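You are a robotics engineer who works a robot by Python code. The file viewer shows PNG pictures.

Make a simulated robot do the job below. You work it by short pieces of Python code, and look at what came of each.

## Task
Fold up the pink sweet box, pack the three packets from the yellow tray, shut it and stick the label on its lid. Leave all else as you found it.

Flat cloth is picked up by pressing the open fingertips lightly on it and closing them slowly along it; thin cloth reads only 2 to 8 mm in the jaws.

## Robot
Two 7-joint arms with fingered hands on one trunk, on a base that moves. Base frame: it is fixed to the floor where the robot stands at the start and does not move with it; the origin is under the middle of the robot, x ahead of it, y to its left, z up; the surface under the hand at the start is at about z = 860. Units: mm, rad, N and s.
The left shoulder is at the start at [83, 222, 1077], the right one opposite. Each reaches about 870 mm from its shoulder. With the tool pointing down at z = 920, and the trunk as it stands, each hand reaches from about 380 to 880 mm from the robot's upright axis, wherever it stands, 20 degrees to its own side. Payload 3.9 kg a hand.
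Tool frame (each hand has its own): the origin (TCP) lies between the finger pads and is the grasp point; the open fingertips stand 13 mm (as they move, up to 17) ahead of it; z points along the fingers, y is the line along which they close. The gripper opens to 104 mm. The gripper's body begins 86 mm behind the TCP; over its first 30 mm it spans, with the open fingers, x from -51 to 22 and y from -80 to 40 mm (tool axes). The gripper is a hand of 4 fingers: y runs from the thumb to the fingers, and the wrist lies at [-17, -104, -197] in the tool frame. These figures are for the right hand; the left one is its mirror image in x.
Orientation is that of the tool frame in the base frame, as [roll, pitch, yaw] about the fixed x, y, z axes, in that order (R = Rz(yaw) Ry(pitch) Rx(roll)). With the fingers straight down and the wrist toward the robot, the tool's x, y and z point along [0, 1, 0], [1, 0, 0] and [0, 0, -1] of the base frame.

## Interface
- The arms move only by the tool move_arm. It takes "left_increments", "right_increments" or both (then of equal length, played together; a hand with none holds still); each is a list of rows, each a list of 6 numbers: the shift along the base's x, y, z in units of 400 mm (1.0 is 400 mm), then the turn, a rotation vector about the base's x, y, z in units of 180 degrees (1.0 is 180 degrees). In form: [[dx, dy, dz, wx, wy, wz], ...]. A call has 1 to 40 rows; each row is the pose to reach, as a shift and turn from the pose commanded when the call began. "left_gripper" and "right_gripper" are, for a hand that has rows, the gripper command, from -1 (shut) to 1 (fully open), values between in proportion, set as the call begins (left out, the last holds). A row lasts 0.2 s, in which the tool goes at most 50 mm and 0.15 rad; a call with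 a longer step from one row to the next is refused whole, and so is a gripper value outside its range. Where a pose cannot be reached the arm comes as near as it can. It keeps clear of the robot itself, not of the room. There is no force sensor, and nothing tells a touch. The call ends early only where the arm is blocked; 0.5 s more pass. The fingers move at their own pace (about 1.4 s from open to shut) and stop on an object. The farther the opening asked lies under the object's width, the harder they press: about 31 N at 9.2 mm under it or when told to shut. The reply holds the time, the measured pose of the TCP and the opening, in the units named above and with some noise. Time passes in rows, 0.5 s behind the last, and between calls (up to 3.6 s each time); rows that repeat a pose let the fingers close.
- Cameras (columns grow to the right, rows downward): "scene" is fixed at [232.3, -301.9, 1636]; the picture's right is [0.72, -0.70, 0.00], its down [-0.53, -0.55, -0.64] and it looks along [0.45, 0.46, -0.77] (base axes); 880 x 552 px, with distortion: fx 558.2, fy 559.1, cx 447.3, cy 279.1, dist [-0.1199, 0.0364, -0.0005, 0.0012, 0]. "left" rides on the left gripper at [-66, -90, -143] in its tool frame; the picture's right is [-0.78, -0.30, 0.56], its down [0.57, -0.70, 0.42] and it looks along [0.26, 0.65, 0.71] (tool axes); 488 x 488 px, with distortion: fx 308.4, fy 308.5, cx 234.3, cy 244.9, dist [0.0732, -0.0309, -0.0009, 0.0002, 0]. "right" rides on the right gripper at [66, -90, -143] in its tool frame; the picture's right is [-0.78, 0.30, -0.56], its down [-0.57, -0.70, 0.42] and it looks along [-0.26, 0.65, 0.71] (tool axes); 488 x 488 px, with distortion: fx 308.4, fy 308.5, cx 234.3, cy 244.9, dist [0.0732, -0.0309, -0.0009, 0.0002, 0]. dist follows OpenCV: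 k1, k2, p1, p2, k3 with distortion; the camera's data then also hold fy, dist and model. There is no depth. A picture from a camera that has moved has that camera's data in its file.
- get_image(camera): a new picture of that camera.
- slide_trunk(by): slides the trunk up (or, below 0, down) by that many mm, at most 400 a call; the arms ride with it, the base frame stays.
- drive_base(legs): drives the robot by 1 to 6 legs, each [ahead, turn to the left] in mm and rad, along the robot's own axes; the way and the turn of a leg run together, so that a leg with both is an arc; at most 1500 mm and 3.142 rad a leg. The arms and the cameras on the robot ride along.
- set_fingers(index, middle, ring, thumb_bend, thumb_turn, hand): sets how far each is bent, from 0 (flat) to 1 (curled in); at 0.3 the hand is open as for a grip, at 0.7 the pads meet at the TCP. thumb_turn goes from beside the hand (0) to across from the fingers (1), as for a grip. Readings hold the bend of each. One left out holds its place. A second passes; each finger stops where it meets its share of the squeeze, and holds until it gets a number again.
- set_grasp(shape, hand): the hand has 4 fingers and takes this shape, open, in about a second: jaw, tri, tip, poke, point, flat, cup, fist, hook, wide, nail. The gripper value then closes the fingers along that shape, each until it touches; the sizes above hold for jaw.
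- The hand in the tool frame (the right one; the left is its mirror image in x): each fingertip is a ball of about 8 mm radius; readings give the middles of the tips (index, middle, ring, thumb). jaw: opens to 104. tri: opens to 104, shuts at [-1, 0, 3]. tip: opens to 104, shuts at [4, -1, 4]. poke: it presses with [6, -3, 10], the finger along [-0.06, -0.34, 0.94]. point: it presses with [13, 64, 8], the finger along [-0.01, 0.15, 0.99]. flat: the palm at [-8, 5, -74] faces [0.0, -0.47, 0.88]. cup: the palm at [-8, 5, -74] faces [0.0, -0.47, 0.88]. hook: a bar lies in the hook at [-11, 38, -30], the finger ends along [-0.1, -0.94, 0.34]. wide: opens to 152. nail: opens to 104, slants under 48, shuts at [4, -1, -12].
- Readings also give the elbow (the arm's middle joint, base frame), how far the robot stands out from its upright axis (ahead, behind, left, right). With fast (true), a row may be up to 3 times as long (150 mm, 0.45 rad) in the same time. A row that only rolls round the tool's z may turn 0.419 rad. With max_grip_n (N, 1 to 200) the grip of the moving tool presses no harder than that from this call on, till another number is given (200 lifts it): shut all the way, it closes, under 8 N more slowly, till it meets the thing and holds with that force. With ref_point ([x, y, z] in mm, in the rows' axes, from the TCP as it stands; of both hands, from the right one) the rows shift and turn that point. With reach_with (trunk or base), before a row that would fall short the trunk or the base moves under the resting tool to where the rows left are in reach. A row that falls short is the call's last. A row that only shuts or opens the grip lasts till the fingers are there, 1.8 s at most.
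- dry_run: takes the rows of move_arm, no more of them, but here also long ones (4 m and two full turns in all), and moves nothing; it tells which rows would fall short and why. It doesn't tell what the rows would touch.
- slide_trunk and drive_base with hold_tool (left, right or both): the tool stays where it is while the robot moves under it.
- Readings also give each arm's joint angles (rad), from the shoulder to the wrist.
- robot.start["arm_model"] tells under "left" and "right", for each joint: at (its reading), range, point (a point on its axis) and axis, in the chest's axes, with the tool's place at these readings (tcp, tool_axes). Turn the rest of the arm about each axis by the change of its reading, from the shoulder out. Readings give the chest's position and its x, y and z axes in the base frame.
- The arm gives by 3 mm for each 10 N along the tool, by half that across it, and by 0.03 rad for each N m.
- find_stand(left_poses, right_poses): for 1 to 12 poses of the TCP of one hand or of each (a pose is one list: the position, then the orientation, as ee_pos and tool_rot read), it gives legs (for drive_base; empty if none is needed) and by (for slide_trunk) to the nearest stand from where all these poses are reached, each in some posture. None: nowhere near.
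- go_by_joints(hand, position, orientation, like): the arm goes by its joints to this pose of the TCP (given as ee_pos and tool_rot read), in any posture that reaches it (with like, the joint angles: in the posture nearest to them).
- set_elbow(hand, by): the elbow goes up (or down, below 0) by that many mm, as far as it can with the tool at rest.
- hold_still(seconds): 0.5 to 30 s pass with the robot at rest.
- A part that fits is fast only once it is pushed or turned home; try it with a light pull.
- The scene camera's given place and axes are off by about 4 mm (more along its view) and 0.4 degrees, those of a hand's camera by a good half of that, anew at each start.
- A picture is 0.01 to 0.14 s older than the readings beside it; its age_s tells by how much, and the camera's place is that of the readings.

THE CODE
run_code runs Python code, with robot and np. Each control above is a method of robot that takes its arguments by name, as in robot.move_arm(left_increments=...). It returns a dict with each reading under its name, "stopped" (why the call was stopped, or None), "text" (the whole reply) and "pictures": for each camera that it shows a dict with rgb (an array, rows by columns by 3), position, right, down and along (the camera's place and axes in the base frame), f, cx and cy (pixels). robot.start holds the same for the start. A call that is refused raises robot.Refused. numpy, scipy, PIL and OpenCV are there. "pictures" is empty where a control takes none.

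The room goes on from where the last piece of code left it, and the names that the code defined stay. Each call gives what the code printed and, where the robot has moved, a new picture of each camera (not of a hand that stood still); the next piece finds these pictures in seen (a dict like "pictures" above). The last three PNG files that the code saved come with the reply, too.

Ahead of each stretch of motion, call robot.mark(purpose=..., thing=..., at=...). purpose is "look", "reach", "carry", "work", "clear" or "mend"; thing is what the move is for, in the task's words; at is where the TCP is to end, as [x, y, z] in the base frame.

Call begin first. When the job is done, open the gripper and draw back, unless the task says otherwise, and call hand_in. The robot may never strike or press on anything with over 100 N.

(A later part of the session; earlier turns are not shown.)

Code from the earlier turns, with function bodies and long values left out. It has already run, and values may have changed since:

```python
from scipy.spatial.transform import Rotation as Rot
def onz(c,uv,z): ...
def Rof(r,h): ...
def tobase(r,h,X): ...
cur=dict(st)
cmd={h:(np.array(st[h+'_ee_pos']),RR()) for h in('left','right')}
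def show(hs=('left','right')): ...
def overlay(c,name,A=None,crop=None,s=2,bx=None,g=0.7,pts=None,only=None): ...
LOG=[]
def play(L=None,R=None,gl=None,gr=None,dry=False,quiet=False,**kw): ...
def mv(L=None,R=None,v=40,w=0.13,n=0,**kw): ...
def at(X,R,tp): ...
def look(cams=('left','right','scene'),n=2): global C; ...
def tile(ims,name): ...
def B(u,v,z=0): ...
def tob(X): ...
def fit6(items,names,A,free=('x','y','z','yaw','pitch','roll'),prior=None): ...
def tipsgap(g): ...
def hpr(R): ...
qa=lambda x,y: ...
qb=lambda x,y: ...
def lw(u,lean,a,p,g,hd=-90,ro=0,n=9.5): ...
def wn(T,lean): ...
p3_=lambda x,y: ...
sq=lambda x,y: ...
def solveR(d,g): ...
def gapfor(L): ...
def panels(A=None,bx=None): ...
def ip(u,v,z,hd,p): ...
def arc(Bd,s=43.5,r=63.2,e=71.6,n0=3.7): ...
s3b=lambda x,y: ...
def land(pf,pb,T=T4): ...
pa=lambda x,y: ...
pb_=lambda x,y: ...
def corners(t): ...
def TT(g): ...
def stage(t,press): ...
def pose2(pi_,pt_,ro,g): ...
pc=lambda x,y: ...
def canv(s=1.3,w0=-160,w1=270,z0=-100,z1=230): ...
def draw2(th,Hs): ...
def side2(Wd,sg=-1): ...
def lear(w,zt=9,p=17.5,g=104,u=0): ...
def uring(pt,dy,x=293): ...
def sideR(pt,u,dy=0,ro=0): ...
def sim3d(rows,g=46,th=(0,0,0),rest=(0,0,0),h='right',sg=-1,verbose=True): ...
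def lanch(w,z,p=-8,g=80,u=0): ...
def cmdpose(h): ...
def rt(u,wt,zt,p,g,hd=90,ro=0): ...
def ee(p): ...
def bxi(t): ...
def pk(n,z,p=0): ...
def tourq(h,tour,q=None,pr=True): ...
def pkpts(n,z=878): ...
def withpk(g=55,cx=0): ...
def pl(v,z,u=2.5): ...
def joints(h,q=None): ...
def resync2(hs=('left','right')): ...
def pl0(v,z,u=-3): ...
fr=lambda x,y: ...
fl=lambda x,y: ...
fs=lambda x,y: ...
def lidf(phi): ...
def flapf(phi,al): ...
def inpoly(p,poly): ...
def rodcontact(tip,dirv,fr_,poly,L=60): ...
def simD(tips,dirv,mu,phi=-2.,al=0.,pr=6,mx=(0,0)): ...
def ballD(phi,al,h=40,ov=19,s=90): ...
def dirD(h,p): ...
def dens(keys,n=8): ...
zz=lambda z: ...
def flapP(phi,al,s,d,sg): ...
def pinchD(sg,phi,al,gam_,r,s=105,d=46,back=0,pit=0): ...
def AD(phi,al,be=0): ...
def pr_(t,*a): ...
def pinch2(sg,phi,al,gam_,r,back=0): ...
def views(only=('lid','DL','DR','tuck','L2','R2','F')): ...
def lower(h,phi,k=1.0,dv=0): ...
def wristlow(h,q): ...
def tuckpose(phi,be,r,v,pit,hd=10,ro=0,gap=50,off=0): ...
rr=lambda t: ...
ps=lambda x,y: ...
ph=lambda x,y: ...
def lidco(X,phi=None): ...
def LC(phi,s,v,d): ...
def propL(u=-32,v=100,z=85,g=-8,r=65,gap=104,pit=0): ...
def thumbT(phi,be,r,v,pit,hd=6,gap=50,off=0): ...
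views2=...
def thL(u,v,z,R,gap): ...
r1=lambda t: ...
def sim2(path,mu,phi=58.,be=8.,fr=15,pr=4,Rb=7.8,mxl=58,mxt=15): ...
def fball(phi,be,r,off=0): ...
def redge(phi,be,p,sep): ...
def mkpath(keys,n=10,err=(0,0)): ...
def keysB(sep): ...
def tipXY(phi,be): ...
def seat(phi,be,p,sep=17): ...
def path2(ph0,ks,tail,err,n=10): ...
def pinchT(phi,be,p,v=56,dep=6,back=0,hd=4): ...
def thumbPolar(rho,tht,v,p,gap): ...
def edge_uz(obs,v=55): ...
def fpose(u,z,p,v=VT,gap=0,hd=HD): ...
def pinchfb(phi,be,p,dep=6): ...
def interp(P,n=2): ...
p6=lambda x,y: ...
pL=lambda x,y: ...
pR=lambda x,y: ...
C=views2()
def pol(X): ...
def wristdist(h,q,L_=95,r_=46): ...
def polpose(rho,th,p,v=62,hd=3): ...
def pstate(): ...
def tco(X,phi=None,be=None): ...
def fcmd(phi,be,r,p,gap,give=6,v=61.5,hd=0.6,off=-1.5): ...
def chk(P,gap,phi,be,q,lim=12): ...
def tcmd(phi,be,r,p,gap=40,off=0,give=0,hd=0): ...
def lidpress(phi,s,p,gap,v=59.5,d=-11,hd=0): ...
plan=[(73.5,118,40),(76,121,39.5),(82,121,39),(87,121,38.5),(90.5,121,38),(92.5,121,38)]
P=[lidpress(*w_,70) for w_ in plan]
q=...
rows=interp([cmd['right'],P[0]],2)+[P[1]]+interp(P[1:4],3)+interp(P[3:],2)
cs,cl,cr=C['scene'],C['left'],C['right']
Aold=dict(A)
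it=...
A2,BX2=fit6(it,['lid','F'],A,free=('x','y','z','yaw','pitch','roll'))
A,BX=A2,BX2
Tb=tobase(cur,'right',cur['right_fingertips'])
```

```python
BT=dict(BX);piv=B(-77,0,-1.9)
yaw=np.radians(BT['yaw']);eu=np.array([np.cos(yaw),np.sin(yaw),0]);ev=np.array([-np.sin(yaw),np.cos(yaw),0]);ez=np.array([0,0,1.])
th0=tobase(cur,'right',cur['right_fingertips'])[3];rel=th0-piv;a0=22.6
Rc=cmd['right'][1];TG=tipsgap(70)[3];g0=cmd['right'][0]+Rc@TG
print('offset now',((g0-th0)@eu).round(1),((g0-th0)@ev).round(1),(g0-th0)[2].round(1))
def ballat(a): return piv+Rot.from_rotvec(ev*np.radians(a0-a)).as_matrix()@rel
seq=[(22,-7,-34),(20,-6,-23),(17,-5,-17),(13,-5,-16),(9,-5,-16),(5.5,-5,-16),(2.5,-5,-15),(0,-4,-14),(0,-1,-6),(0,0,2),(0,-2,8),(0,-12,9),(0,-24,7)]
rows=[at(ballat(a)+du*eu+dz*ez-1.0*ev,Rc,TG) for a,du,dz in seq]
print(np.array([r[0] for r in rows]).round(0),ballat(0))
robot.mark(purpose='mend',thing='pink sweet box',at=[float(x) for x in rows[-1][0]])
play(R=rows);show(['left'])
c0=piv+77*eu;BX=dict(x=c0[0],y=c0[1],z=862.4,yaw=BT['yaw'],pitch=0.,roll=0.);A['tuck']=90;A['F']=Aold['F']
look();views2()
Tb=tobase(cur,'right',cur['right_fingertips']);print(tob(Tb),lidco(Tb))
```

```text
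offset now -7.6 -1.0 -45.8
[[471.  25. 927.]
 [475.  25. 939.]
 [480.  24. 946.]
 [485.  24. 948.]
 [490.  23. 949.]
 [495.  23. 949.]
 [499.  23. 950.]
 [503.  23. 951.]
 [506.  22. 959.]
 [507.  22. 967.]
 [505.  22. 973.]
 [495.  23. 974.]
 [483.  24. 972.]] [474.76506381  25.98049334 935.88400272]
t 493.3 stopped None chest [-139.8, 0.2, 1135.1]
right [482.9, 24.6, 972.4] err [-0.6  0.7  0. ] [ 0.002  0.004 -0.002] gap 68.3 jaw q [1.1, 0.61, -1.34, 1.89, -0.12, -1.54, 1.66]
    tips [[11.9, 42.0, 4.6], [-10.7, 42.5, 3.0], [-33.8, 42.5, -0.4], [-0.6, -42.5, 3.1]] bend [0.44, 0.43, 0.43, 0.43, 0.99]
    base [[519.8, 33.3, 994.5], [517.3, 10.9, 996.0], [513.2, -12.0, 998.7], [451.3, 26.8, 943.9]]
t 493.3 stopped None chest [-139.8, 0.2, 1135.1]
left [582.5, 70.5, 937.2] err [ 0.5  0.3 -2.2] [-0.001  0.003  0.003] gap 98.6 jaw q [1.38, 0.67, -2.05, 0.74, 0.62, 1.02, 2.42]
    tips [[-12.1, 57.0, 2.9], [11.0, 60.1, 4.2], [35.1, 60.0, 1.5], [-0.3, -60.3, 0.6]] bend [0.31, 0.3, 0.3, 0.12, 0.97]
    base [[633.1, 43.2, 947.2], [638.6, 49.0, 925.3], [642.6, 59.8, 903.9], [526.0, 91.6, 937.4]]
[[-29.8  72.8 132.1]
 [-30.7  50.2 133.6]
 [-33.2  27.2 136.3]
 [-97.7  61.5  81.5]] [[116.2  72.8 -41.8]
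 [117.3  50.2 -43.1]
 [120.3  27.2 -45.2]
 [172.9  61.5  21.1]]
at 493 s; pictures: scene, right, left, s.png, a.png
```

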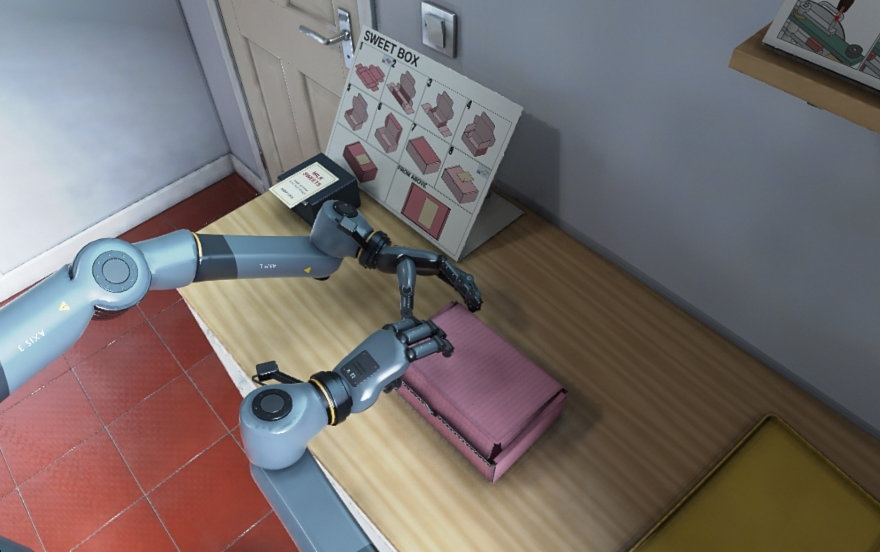

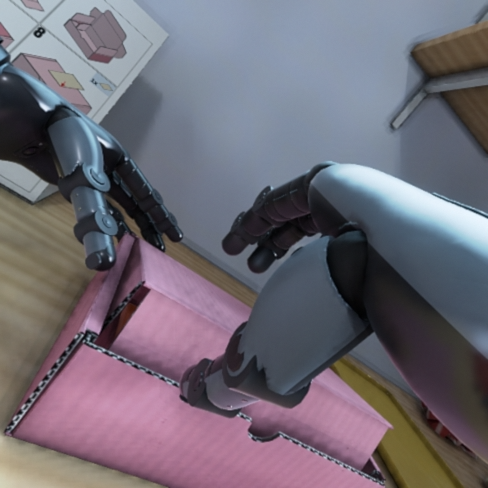

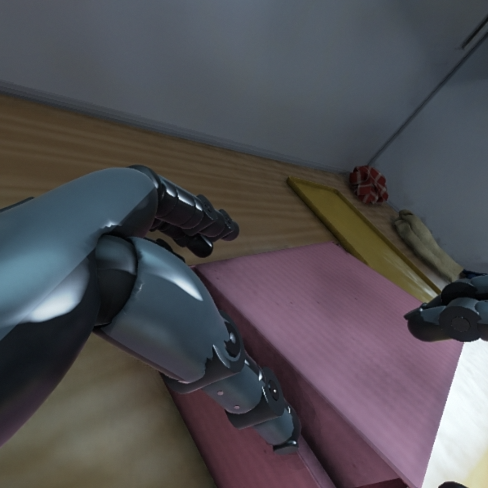

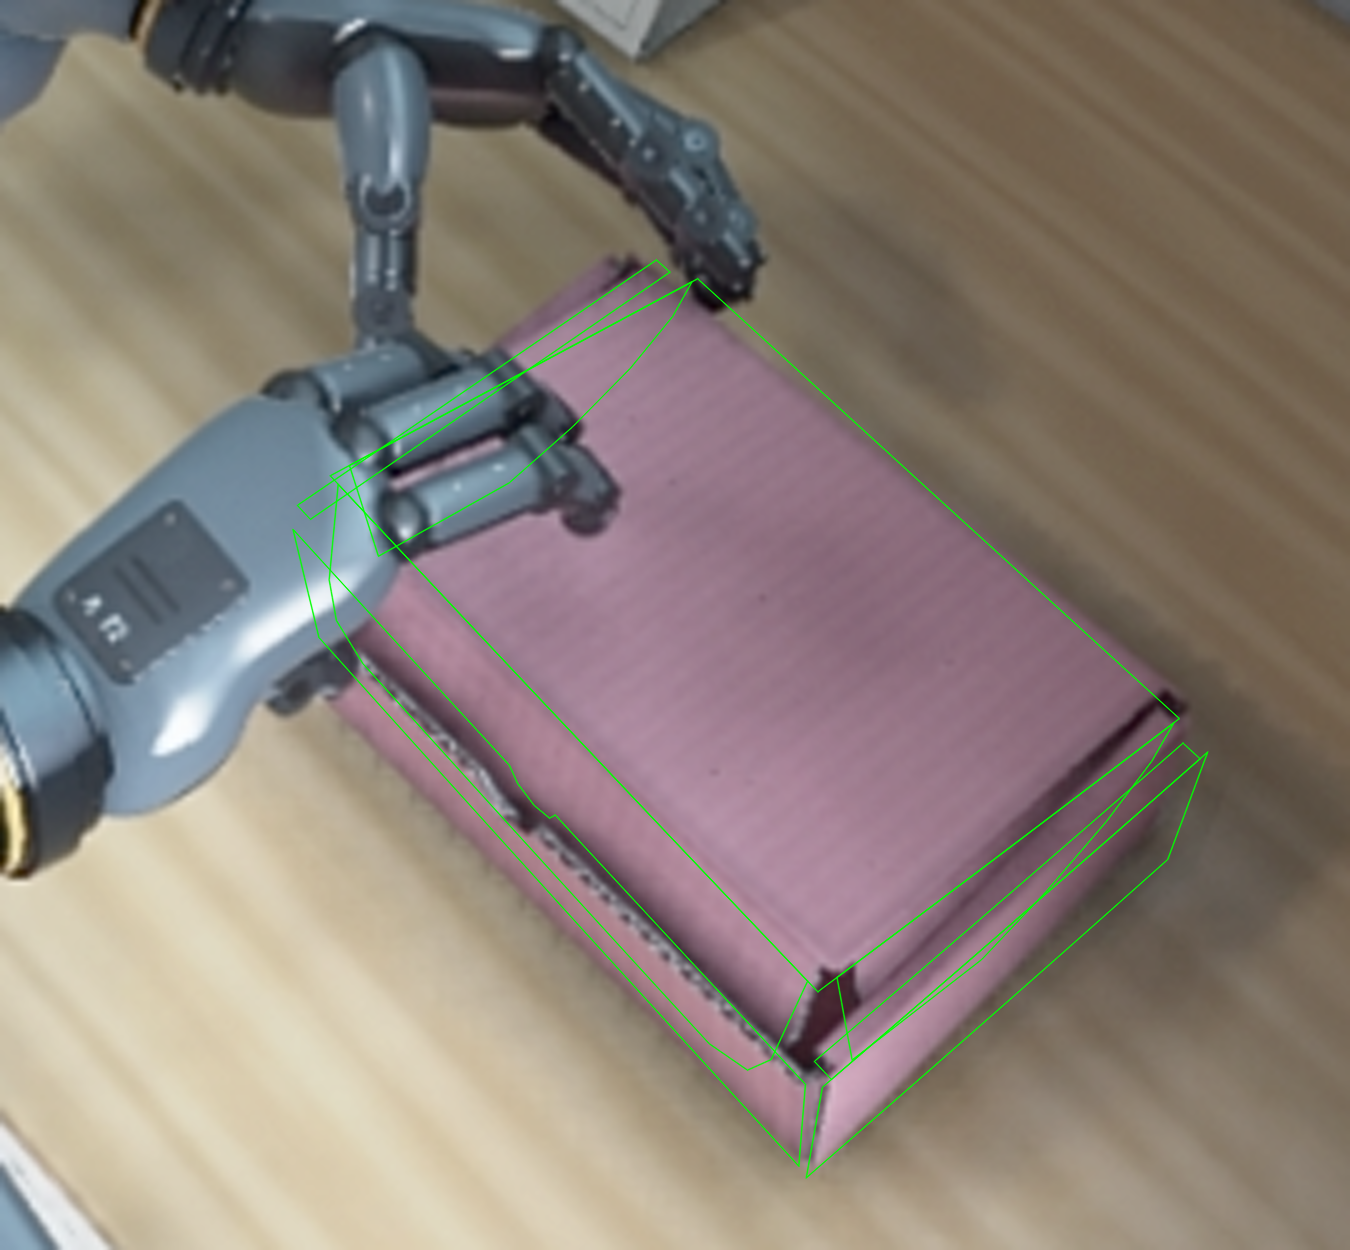

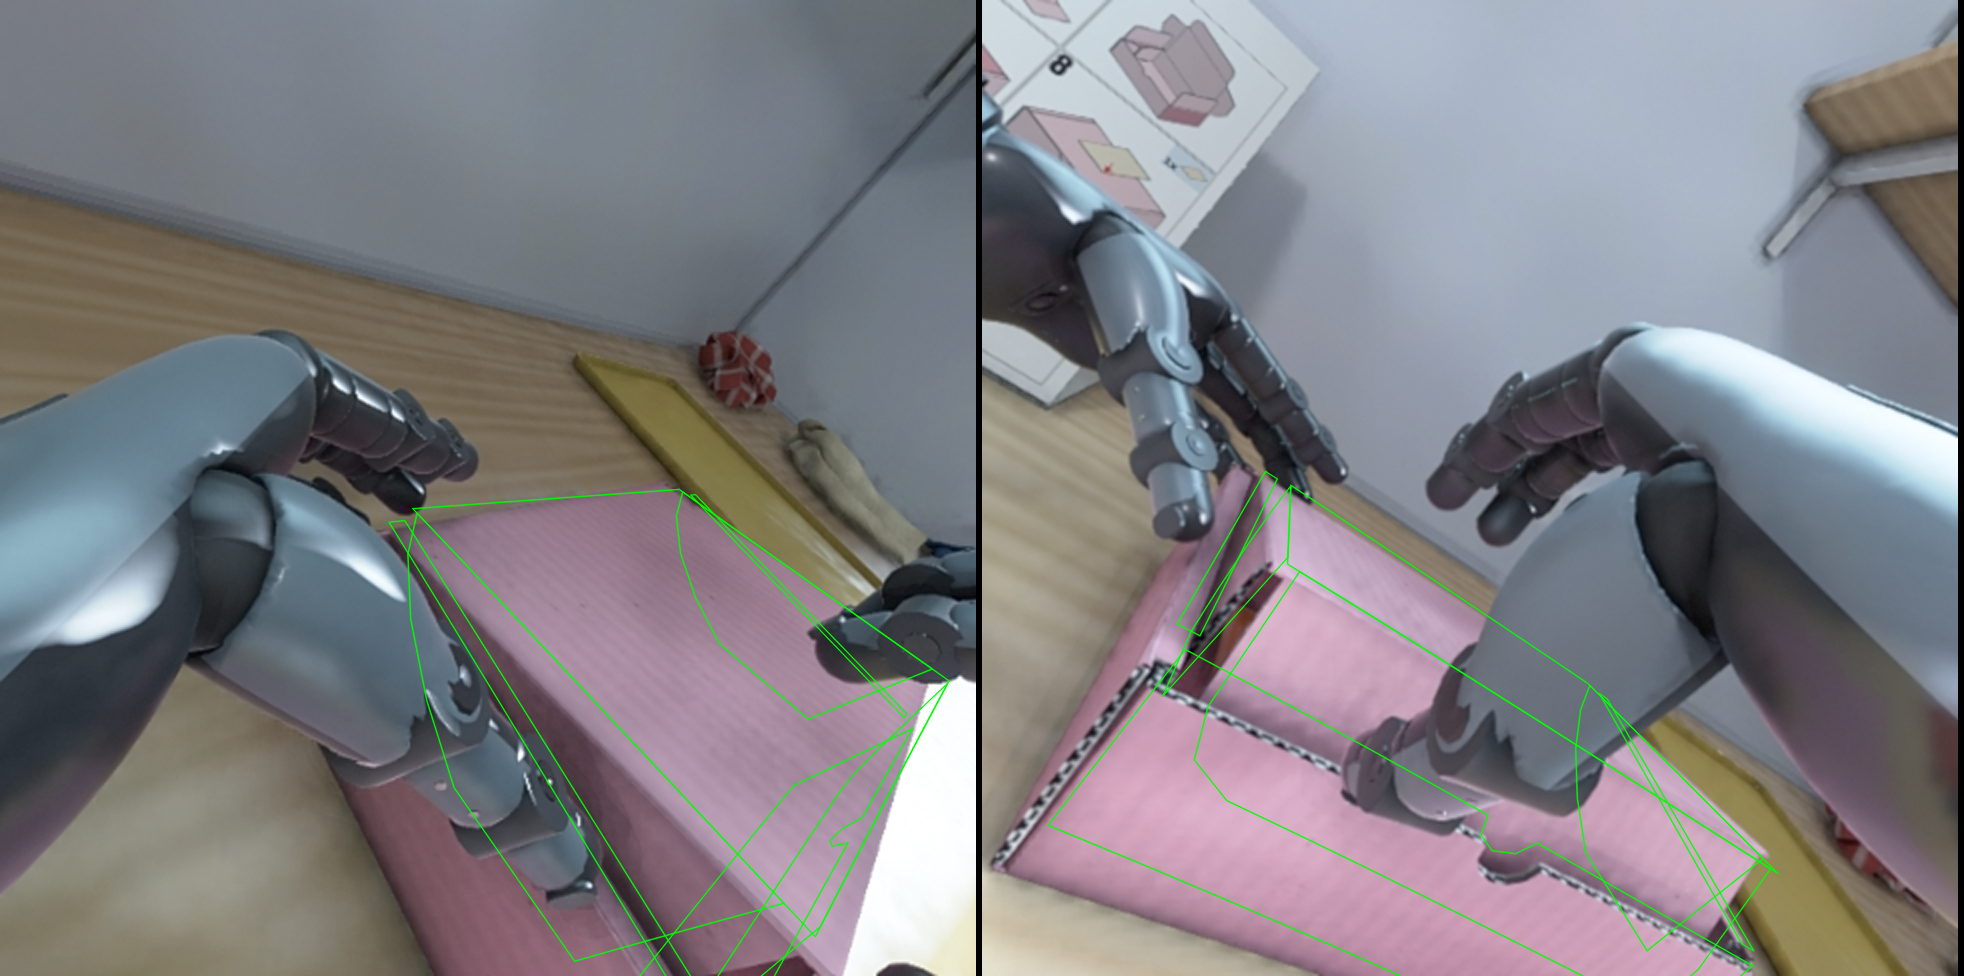

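```python
cs,cl,cr=C['scene'],C['left'],C['right']
it=[(cs,'F',8,ps(806,1074)),(cs,'R1',0,ps(810,1165)),(cs,'R1',2,ps(1188,715)),(cs,'lid',3,ps(825,972)),(cs,'lid',0,ps(1160,692)),(cs,'L1',2,ps(612,258)),
(cr,'lid',2,ph(1272-982,572)),(cr,'F',2,ph(1155-982,686)),(cr,'F',1,ph(1010-982,862)),(cr,'F',5,ph(1510-982,878)),(cr,'lid',3,ph(1765-982,860)),(cr,'F',8,ph(1748-982,965)),(cl,'lid',1,ph(412,532)),(cl,'lid',0,ph(670,490)),(cl,'lid',3,ph(925,695))]
A,BX=fit6(it,['lid','F'],A,free=('x','y','yaw'))
Tb=tobase(cur,'right',cur['right_fingertips']);print(tob(Tb),lidco(Tb),hpr(cmd['right'][1]))
print(tob(tobase(cur,'left',cur['left_fingertips'])))
views2()
ch=np.array(cur['chest position']);q=np.array(cur['right_joint angles'])
plan=[(68,118,36),(76,120,33),(83,120,31),(90.5,120,30),(92.5,120,30)]
for w_ in plan: q=chk(lidpress(*w_,70,v=55,hd=-3),70,w_[0],90,q,lim=25)
```

```text
{'lid': 81.0, 'F': 83.7} {'x': 540.5, 'y': -33.6, 'z': 862.4, 'yaw': -0.1, 'pitch': 0.0, 'roll': 0.0} res [ 2.4  0.6  1.3  1.8  2.5  1.5  2.3  0.9  3.1 10.   1.4  1.1  6.4  2.7
 12.7]
[[-20.8  66.9 132.1]
 [-23.3  44.5 133.6]
 [-27.3  21.6 136.3]
 [-89.3  60.3  81.5]] [[107.4  66.9 -43.4]
 [110.1  44.5 -44.4]
 [114.6  21.6 -46.2]
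 [164.6  60.3  19.7]] (np.float64(-4.718066162438428), np.float64(38.0), np.float64(0.0))
[[ 92.5  77.   84.8]
 [ 98.   82.8  62.9]
 [102.   93.6  41.5]
 [-14.6 125.2  75. ]]
[472.  24. 965.] p 36 [ 1.08  0.64 -1.33  1.93 -0.1  -1.53  1.65] 0.0 wl 102.3 {'F': ('thumbT', 12.7), 'lid': ('middleT', 0.9), 'tuck': ('thumbT', 12.3)} F [118.7  44.  -10.5] T [61.7 58.8 21.3] ('indexT', 'thumbT', 60.9)
[463.  24. 952.] p 33 [ 1.07  0.63 -1.33  1.95 -0.06 -1.54  1.64] 0.0 wl 100.2 {'F': ('thumbT', 22.7), 'lid': ('middleT', 1.1), 'tuck': ('ringT', 15.4)} F [120.8  44.  -10.6] T [50.9 59.  36.3] ('indexT', 'thumbT', 55.3)
[458.  24. 939.] p 31 [ 1.05  0.63 -1.33  1.95 -0.04 -1.54  1.64] 0.0 wl 94.4 {'lid': ('middleT', 1.3), 'tuck': ('ringT', 16.1)} F [120.8  44.  -10.8] T [40.4 59.  45.2] ('indexT', 'thumbT', 51.5)
[455.  24. 925.] p 30 [ 1.04  0.62 -1.35  1.94 -0.05 -1.53  1.65] 0.0 wl 83.0 {'lid': ('indexT', 1.5), 'tuck': ('ringT', 16.9)} F [120.8  44.  -10.9] T [29.3 59.1 52.1] ('indexT', 'thumbT', 49.9)
[455.  24. 920.] p 30 [ 1.03  0.62 -1.35  1.94 -0.06 -1.52  1.66] 0.0 wl 78.8 {'lid': ('indexT', 1.5), 'tuck': ('ringT', 17.1)} F [120.8  44.  -10.9] T [26.5 59.1 53.3] ('indexT', 'thumbT', 49.9)
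at 493 s; pictures: s.png, a.png
```

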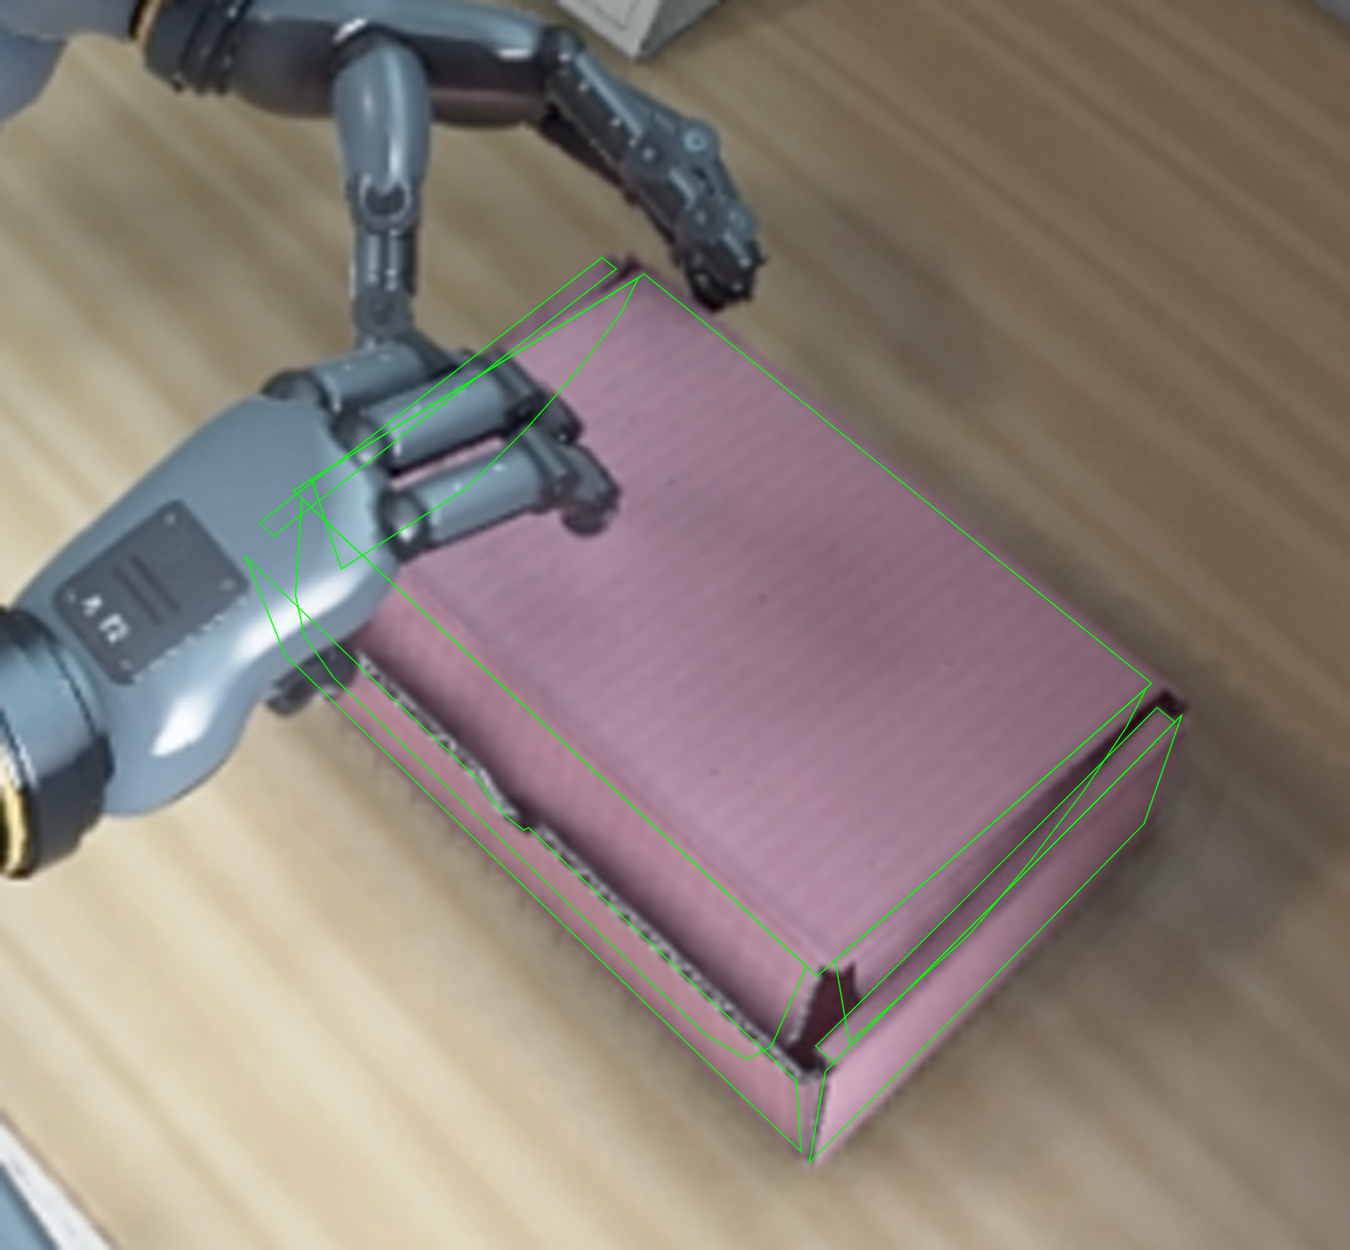

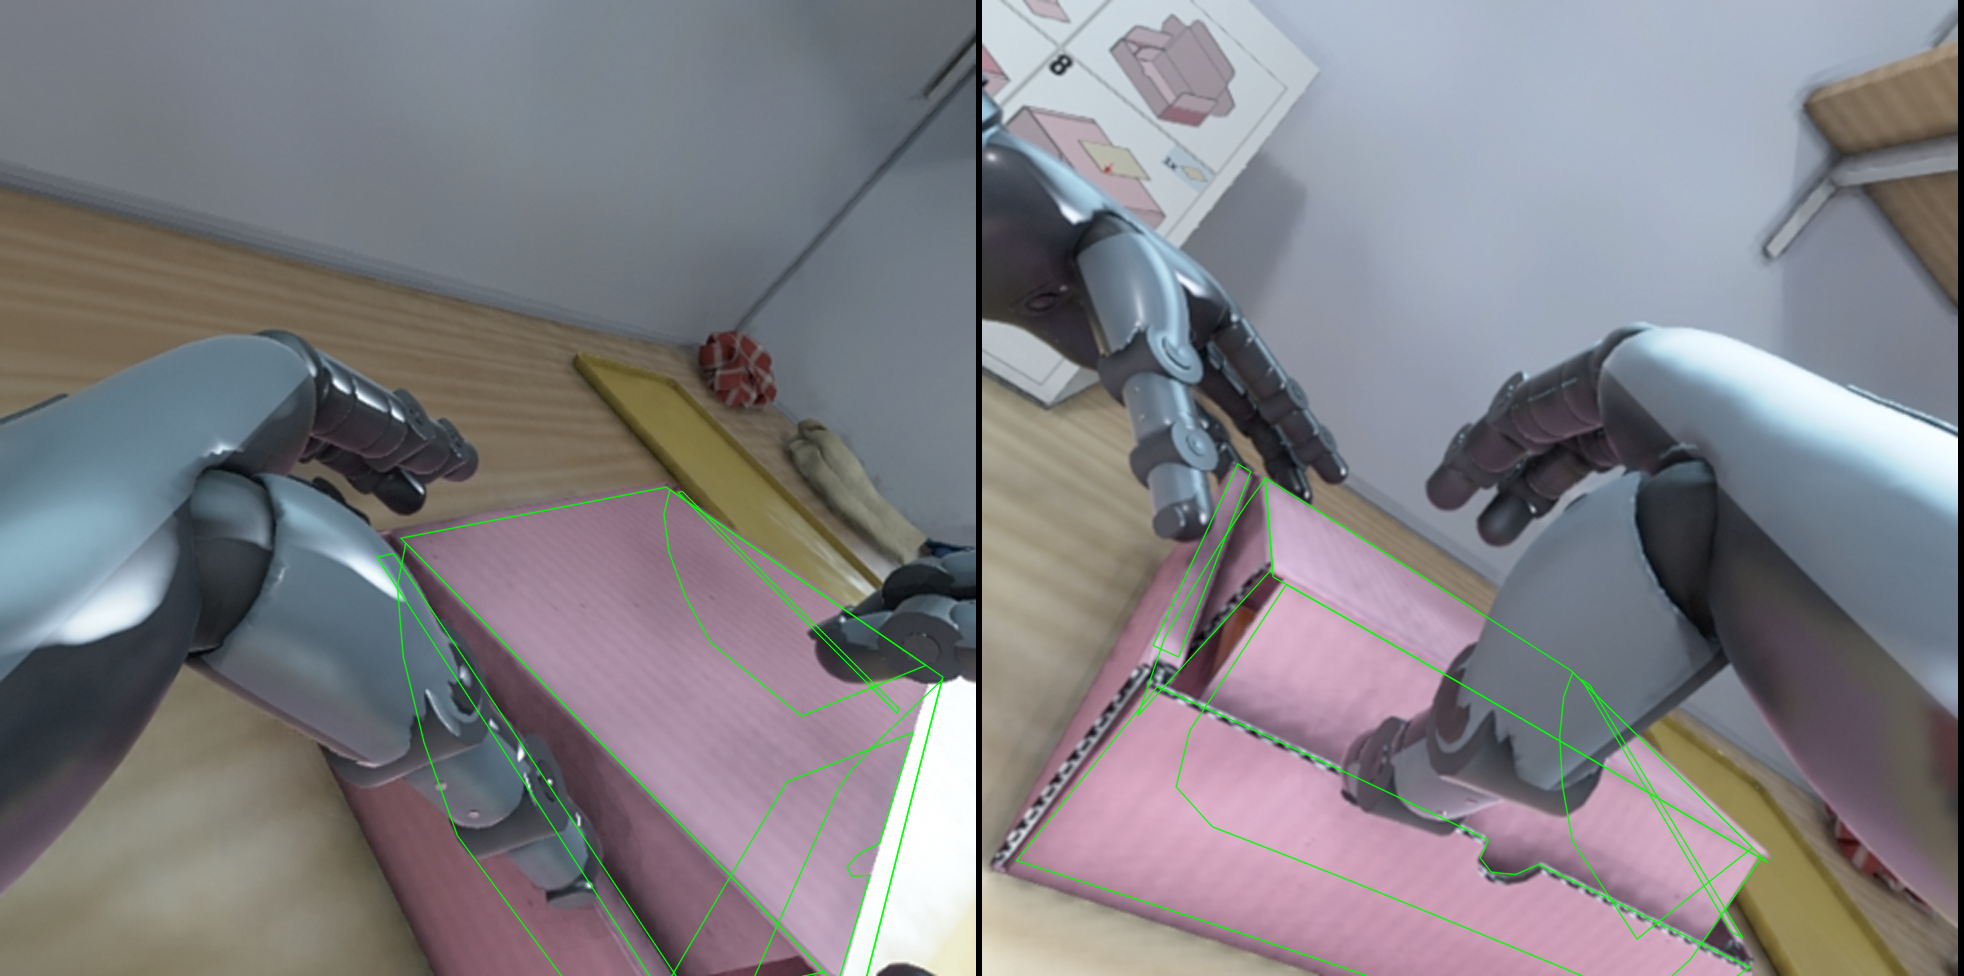

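```python
A['F']=87.4
LP=lambda phi,s,p: lidpress(phi,s,p,70,v=52,hd=-2)
P=[LP(67,121,35),LP(75,121,32),LP(81,120.5,31),LP(86,120,31)]
robot.mark(purpose='work',thing='lid of the pink sweet box',at=[float(x) for x in LP(92,120,31)[0]])
mv(R=P,v=8,w=.05)
e=np.array(cur['right_ee_pos'])-cmd['right'][0]
if e[2]<5:
    mv(R=[LP(92,119.5,31)],v=5,w=.05)
look();A['tuck']=88;A['lid']=90+90-A['B'];views2()
Tb=tobase(cur,'right',cur['right_fingertips']);print(lidco(Tb));print(tob(Tb))
```

```text
t 495.2 stopped None chest [-139.3, 0.8, 1132.3]
right [456.2, 19.1, 937.5] err [-0.6 -0.8  4.3] [-0.001 -0.003 -0.003] gap 69.8 jaw q [1.05, 0.65, -1.34, 1.97, -0.05, -1.52, 1.64]
    tips [[11.3, 43.9, 4.4], [-10.4, 43.4, 3.2], [-33.8, 42.5, -0.4], [-0.6, -42.5, 3.1]] bend [0.43, 0.42, 0.43, 0.44, 0.99]
    base [[496.5, 28.8, 956.4], [494.6, 7.2, 957.2], [491.0, -16.1, 959.9], [421.4, 19.9, 912.9]]
t 496.3 stopped None chest [-140.9, -1.0, 1132.7]
right [453.3, 19.5, 932.8] err [-2.6 -0.4 12.1] [ 0.002 -0.035 -0.011] gap 72.0 jaw q [1.03, 0.64, -1.36, 1.96, -0.1, -1.52, 1.66]
    tips [[11.0, 45.3, 4.7], [-11.0, 47.2, 4.5], [-33.2, 43.7, 0.4], [-0.6, -42.5, 3.1]] bend [0.41, 0.4, 0.43, 0.44, 0.99]
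    base [[494.3, 28.5, 953.5], [494.8, 6.5, 954.7], [488.6, -15.5, 956.2], [419.3, 20.6, 907.1]]
[[122.2  62.1 -22.6]
 [121.8  40.1 -23.8]
 [127.9  18.1 -25.3]
 [197.2  54.   23.8]]
[[ -46.2   62.1   91.1]
 [ -45.8   40.1   92.3]
 [ -51.9   18.1   93.8]
 [-121.2   54.    44.7]]
at 496 s; pictures: scene, right, s.png, a.png
```

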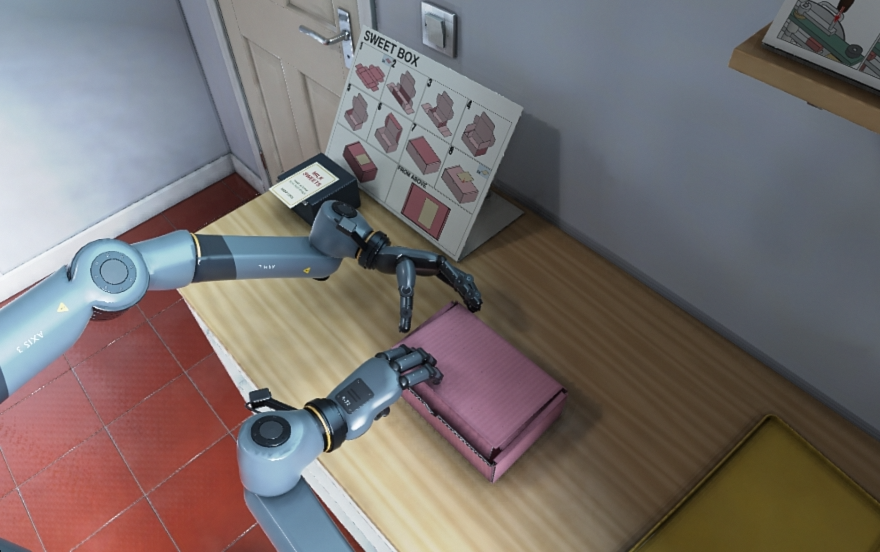

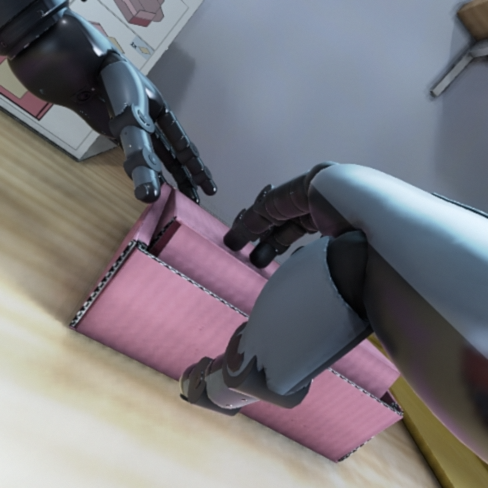

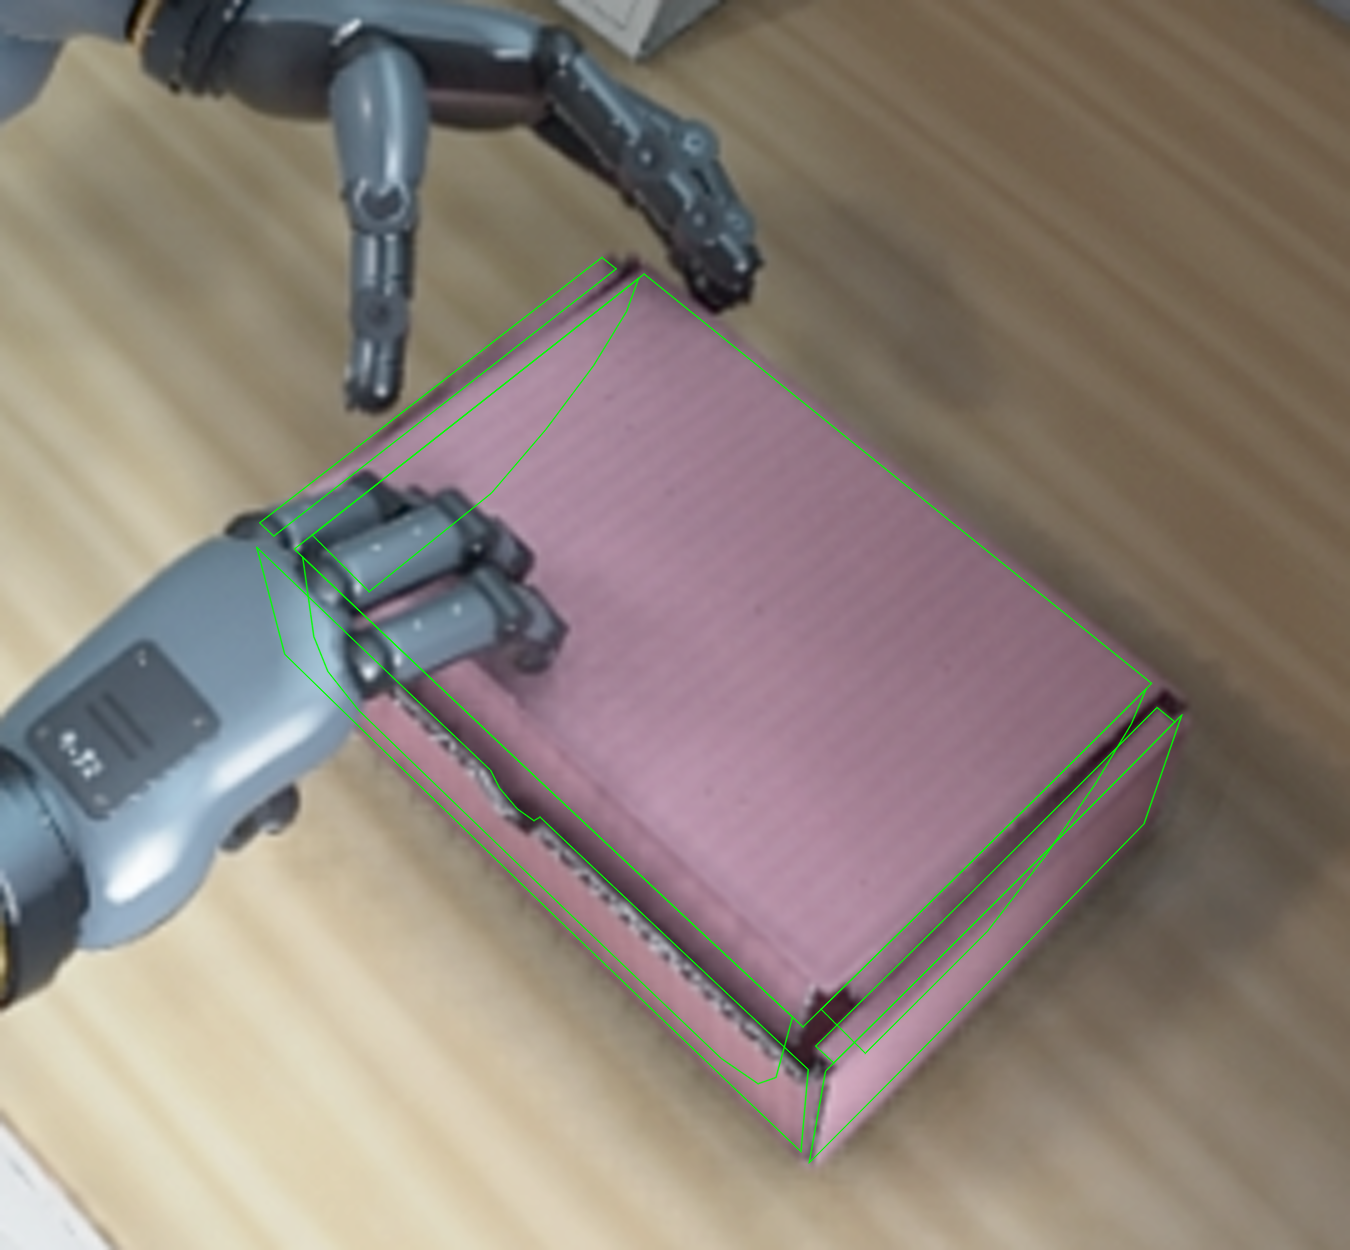

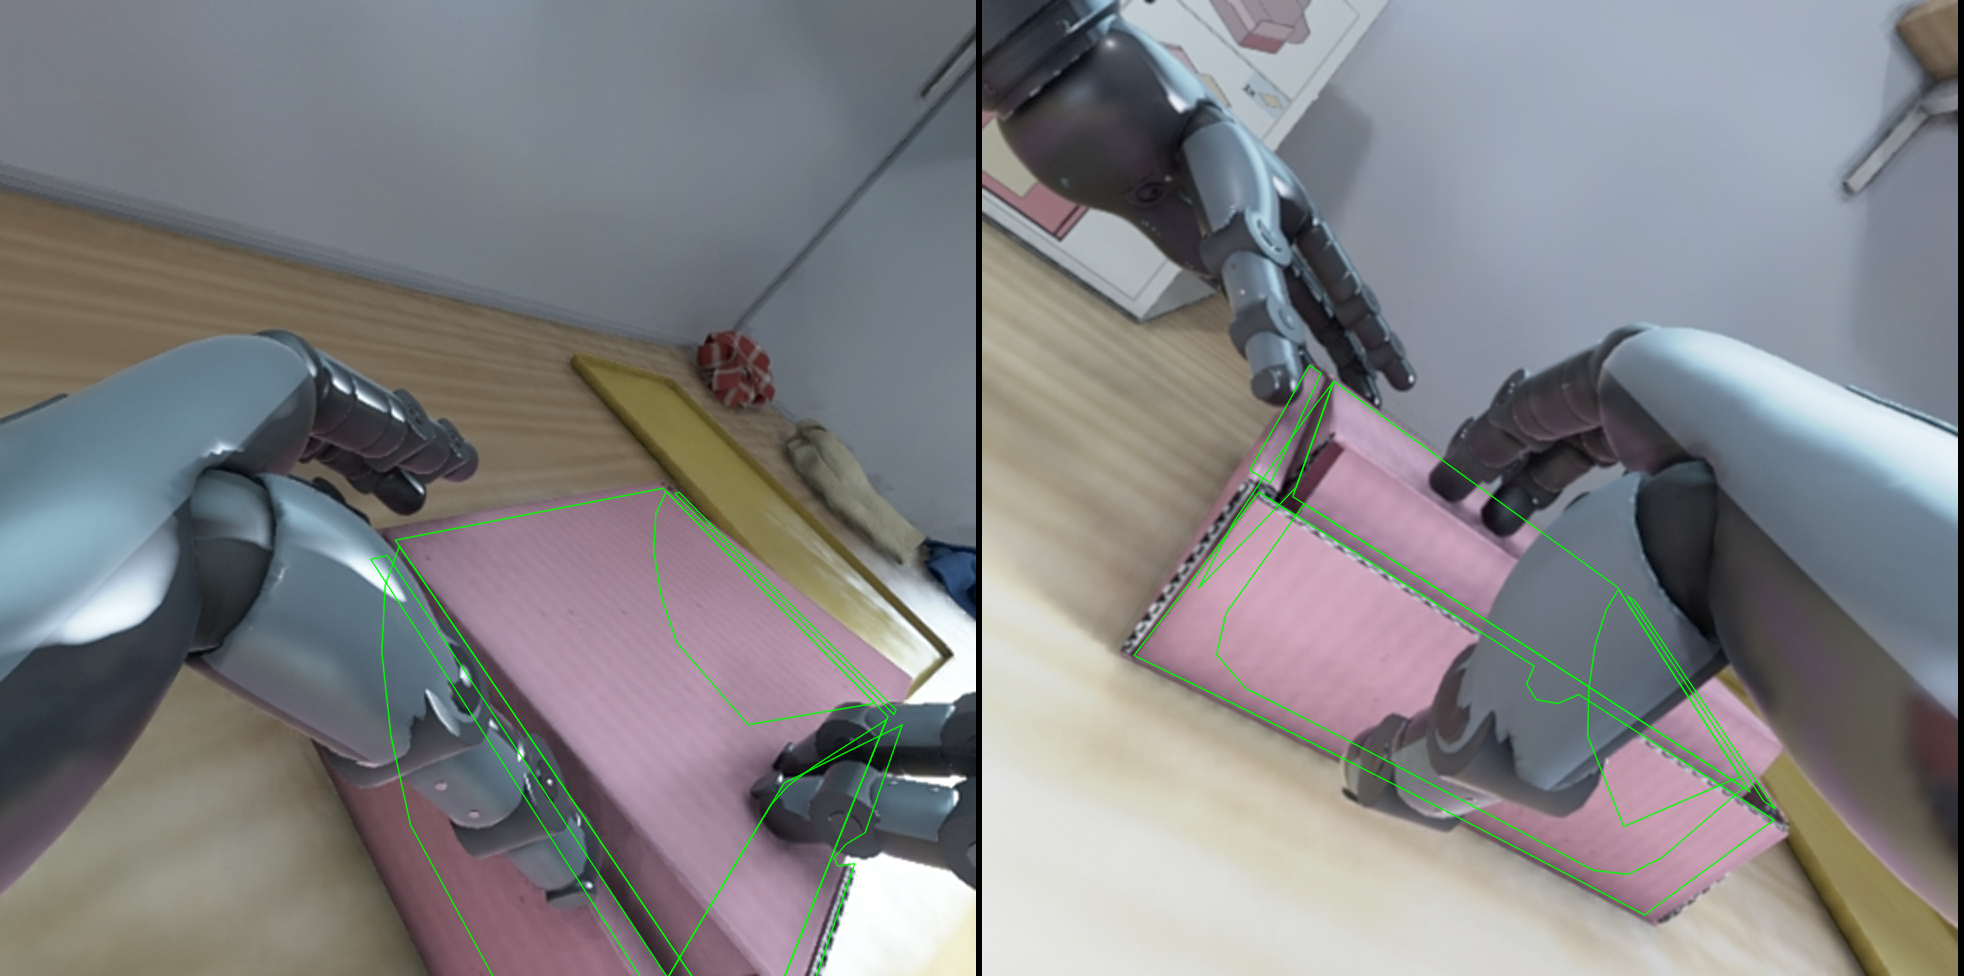

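```python
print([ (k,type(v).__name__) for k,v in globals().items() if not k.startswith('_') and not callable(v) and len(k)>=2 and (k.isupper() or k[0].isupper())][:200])
print([(r['t'],list(r['pictures'].keys())) for r in LOG[-16:]])
def camat(h,r):
    c=dict(C[h]);R0=Rof(cur,h);p0=np.array(cur[h+'_ee_pos']);R1=Rof(r,h);p1=np.array(r[h+'_ee_pos']);M=R1@R0.T
    c['position']=p1+M@(c['position']-p0)
    for k in('right','down','along'): c[k]=M@c[k]
    return c
r473=[r for r in LOG if abs(r['t']-473.0)<.05][0];c=camat('left',r473);BXs=dict(BX)
BX.update(x=552.1,y=-41.4,yaw=-6.2)
for z in (18,22,26):
    print(z,tob(onz(c,np.array([ph(678,860),ph(637,903),ph(775,793),ph(730,843),ph(678,768),ph(620,793)]),862.4+z)).tolist())
print('floor',tob(onz(c,np.array([ph(650,915),ph(790,782)]),862.4)).tolist())
for z in(40,46): print('green',tob(onz(C['scene'],np.array([ps(533,597),ps(797,893),ps(935,795)]),862.4+z)).tolist())
BX.update(BXs)
tile([overlay(C['scene'],None,None,crop=(470,420,520,485),s=14),overlay(C['right'],None,None,crop=(120,200,190,275),s=12)],'z.png')
```

```text
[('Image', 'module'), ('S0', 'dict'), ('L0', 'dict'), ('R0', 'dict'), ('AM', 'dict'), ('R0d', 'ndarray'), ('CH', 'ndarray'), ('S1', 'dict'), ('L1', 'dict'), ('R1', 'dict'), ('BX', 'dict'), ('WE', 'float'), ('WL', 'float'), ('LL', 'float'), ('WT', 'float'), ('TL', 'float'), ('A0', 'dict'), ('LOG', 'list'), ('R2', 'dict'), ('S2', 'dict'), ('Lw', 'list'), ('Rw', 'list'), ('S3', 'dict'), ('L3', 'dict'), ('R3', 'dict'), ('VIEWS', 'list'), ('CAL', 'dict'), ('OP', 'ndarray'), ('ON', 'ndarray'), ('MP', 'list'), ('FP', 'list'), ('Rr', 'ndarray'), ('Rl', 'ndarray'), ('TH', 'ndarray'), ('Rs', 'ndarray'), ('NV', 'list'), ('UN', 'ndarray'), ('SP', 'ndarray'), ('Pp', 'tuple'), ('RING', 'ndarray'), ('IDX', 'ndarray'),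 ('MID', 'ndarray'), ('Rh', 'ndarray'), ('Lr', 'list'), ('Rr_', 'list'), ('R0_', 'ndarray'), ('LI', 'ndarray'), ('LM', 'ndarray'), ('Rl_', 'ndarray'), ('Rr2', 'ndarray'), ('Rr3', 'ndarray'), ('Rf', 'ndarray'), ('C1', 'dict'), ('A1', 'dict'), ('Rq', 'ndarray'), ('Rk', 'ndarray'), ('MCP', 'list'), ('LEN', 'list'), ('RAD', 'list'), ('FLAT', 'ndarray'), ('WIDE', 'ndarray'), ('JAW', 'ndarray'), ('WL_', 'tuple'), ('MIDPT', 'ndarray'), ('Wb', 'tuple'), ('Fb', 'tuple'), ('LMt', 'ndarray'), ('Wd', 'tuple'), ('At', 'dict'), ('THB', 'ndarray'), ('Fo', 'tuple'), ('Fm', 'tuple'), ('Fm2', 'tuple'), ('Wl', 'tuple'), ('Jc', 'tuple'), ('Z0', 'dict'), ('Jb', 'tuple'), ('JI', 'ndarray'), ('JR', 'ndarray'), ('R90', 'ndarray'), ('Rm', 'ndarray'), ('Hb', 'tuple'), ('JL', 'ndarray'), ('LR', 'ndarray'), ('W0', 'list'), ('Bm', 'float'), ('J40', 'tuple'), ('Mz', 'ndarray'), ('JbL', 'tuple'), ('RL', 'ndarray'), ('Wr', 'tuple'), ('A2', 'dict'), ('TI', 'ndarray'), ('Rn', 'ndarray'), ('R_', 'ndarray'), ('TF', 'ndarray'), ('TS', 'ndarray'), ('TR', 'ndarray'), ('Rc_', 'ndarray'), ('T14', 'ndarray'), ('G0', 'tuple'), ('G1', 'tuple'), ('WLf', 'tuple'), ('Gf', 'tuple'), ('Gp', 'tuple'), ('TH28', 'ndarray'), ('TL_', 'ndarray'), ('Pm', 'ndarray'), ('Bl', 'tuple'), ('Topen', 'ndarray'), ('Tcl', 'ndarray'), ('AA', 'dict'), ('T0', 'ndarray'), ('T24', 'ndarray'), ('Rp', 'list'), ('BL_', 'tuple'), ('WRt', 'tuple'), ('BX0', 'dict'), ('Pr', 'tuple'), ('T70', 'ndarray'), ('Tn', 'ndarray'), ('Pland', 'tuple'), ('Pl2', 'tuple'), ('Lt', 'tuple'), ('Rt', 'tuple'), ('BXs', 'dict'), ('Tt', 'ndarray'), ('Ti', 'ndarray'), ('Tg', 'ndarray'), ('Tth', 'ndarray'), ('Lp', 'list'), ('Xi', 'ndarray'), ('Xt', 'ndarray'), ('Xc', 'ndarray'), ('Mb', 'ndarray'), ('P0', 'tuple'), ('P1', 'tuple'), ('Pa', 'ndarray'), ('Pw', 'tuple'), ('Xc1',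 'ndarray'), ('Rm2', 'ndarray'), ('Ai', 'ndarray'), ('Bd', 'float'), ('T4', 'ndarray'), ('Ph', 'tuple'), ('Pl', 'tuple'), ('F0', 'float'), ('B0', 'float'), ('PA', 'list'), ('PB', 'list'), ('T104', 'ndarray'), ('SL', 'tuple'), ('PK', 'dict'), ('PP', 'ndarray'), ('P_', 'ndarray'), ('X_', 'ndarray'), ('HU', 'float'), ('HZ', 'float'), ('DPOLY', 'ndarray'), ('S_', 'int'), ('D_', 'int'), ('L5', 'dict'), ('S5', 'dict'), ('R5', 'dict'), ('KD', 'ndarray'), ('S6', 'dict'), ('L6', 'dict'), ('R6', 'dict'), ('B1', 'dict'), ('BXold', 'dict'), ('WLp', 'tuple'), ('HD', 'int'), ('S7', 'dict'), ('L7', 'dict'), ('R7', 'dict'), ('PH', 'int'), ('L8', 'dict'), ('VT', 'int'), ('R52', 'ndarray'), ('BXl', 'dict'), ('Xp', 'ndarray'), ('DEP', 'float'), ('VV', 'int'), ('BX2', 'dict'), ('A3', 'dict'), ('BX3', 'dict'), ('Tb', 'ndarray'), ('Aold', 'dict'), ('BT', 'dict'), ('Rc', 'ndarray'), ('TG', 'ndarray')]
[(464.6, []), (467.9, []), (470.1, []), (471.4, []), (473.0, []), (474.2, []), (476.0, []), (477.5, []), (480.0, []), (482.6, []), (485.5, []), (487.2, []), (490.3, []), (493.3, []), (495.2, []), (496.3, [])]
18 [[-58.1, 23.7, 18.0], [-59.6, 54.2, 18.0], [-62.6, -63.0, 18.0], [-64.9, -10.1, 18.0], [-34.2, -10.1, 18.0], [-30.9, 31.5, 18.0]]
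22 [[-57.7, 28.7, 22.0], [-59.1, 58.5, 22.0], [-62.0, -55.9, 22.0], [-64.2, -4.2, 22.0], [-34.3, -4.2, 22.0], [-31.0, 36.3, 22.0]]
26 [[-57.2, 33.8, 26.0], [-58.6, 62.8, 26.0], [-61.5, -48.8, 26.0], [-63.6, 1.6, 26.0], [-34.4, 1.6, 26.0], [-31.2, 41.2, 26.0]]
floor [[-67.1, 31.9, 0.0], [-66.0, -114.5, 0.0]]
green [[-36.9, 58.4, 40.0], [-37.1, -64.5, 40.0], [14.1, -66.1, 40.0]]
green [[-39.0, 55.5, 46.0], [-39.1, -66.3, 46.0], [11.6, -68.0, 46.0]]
at 496 s; pictures: z.png
```

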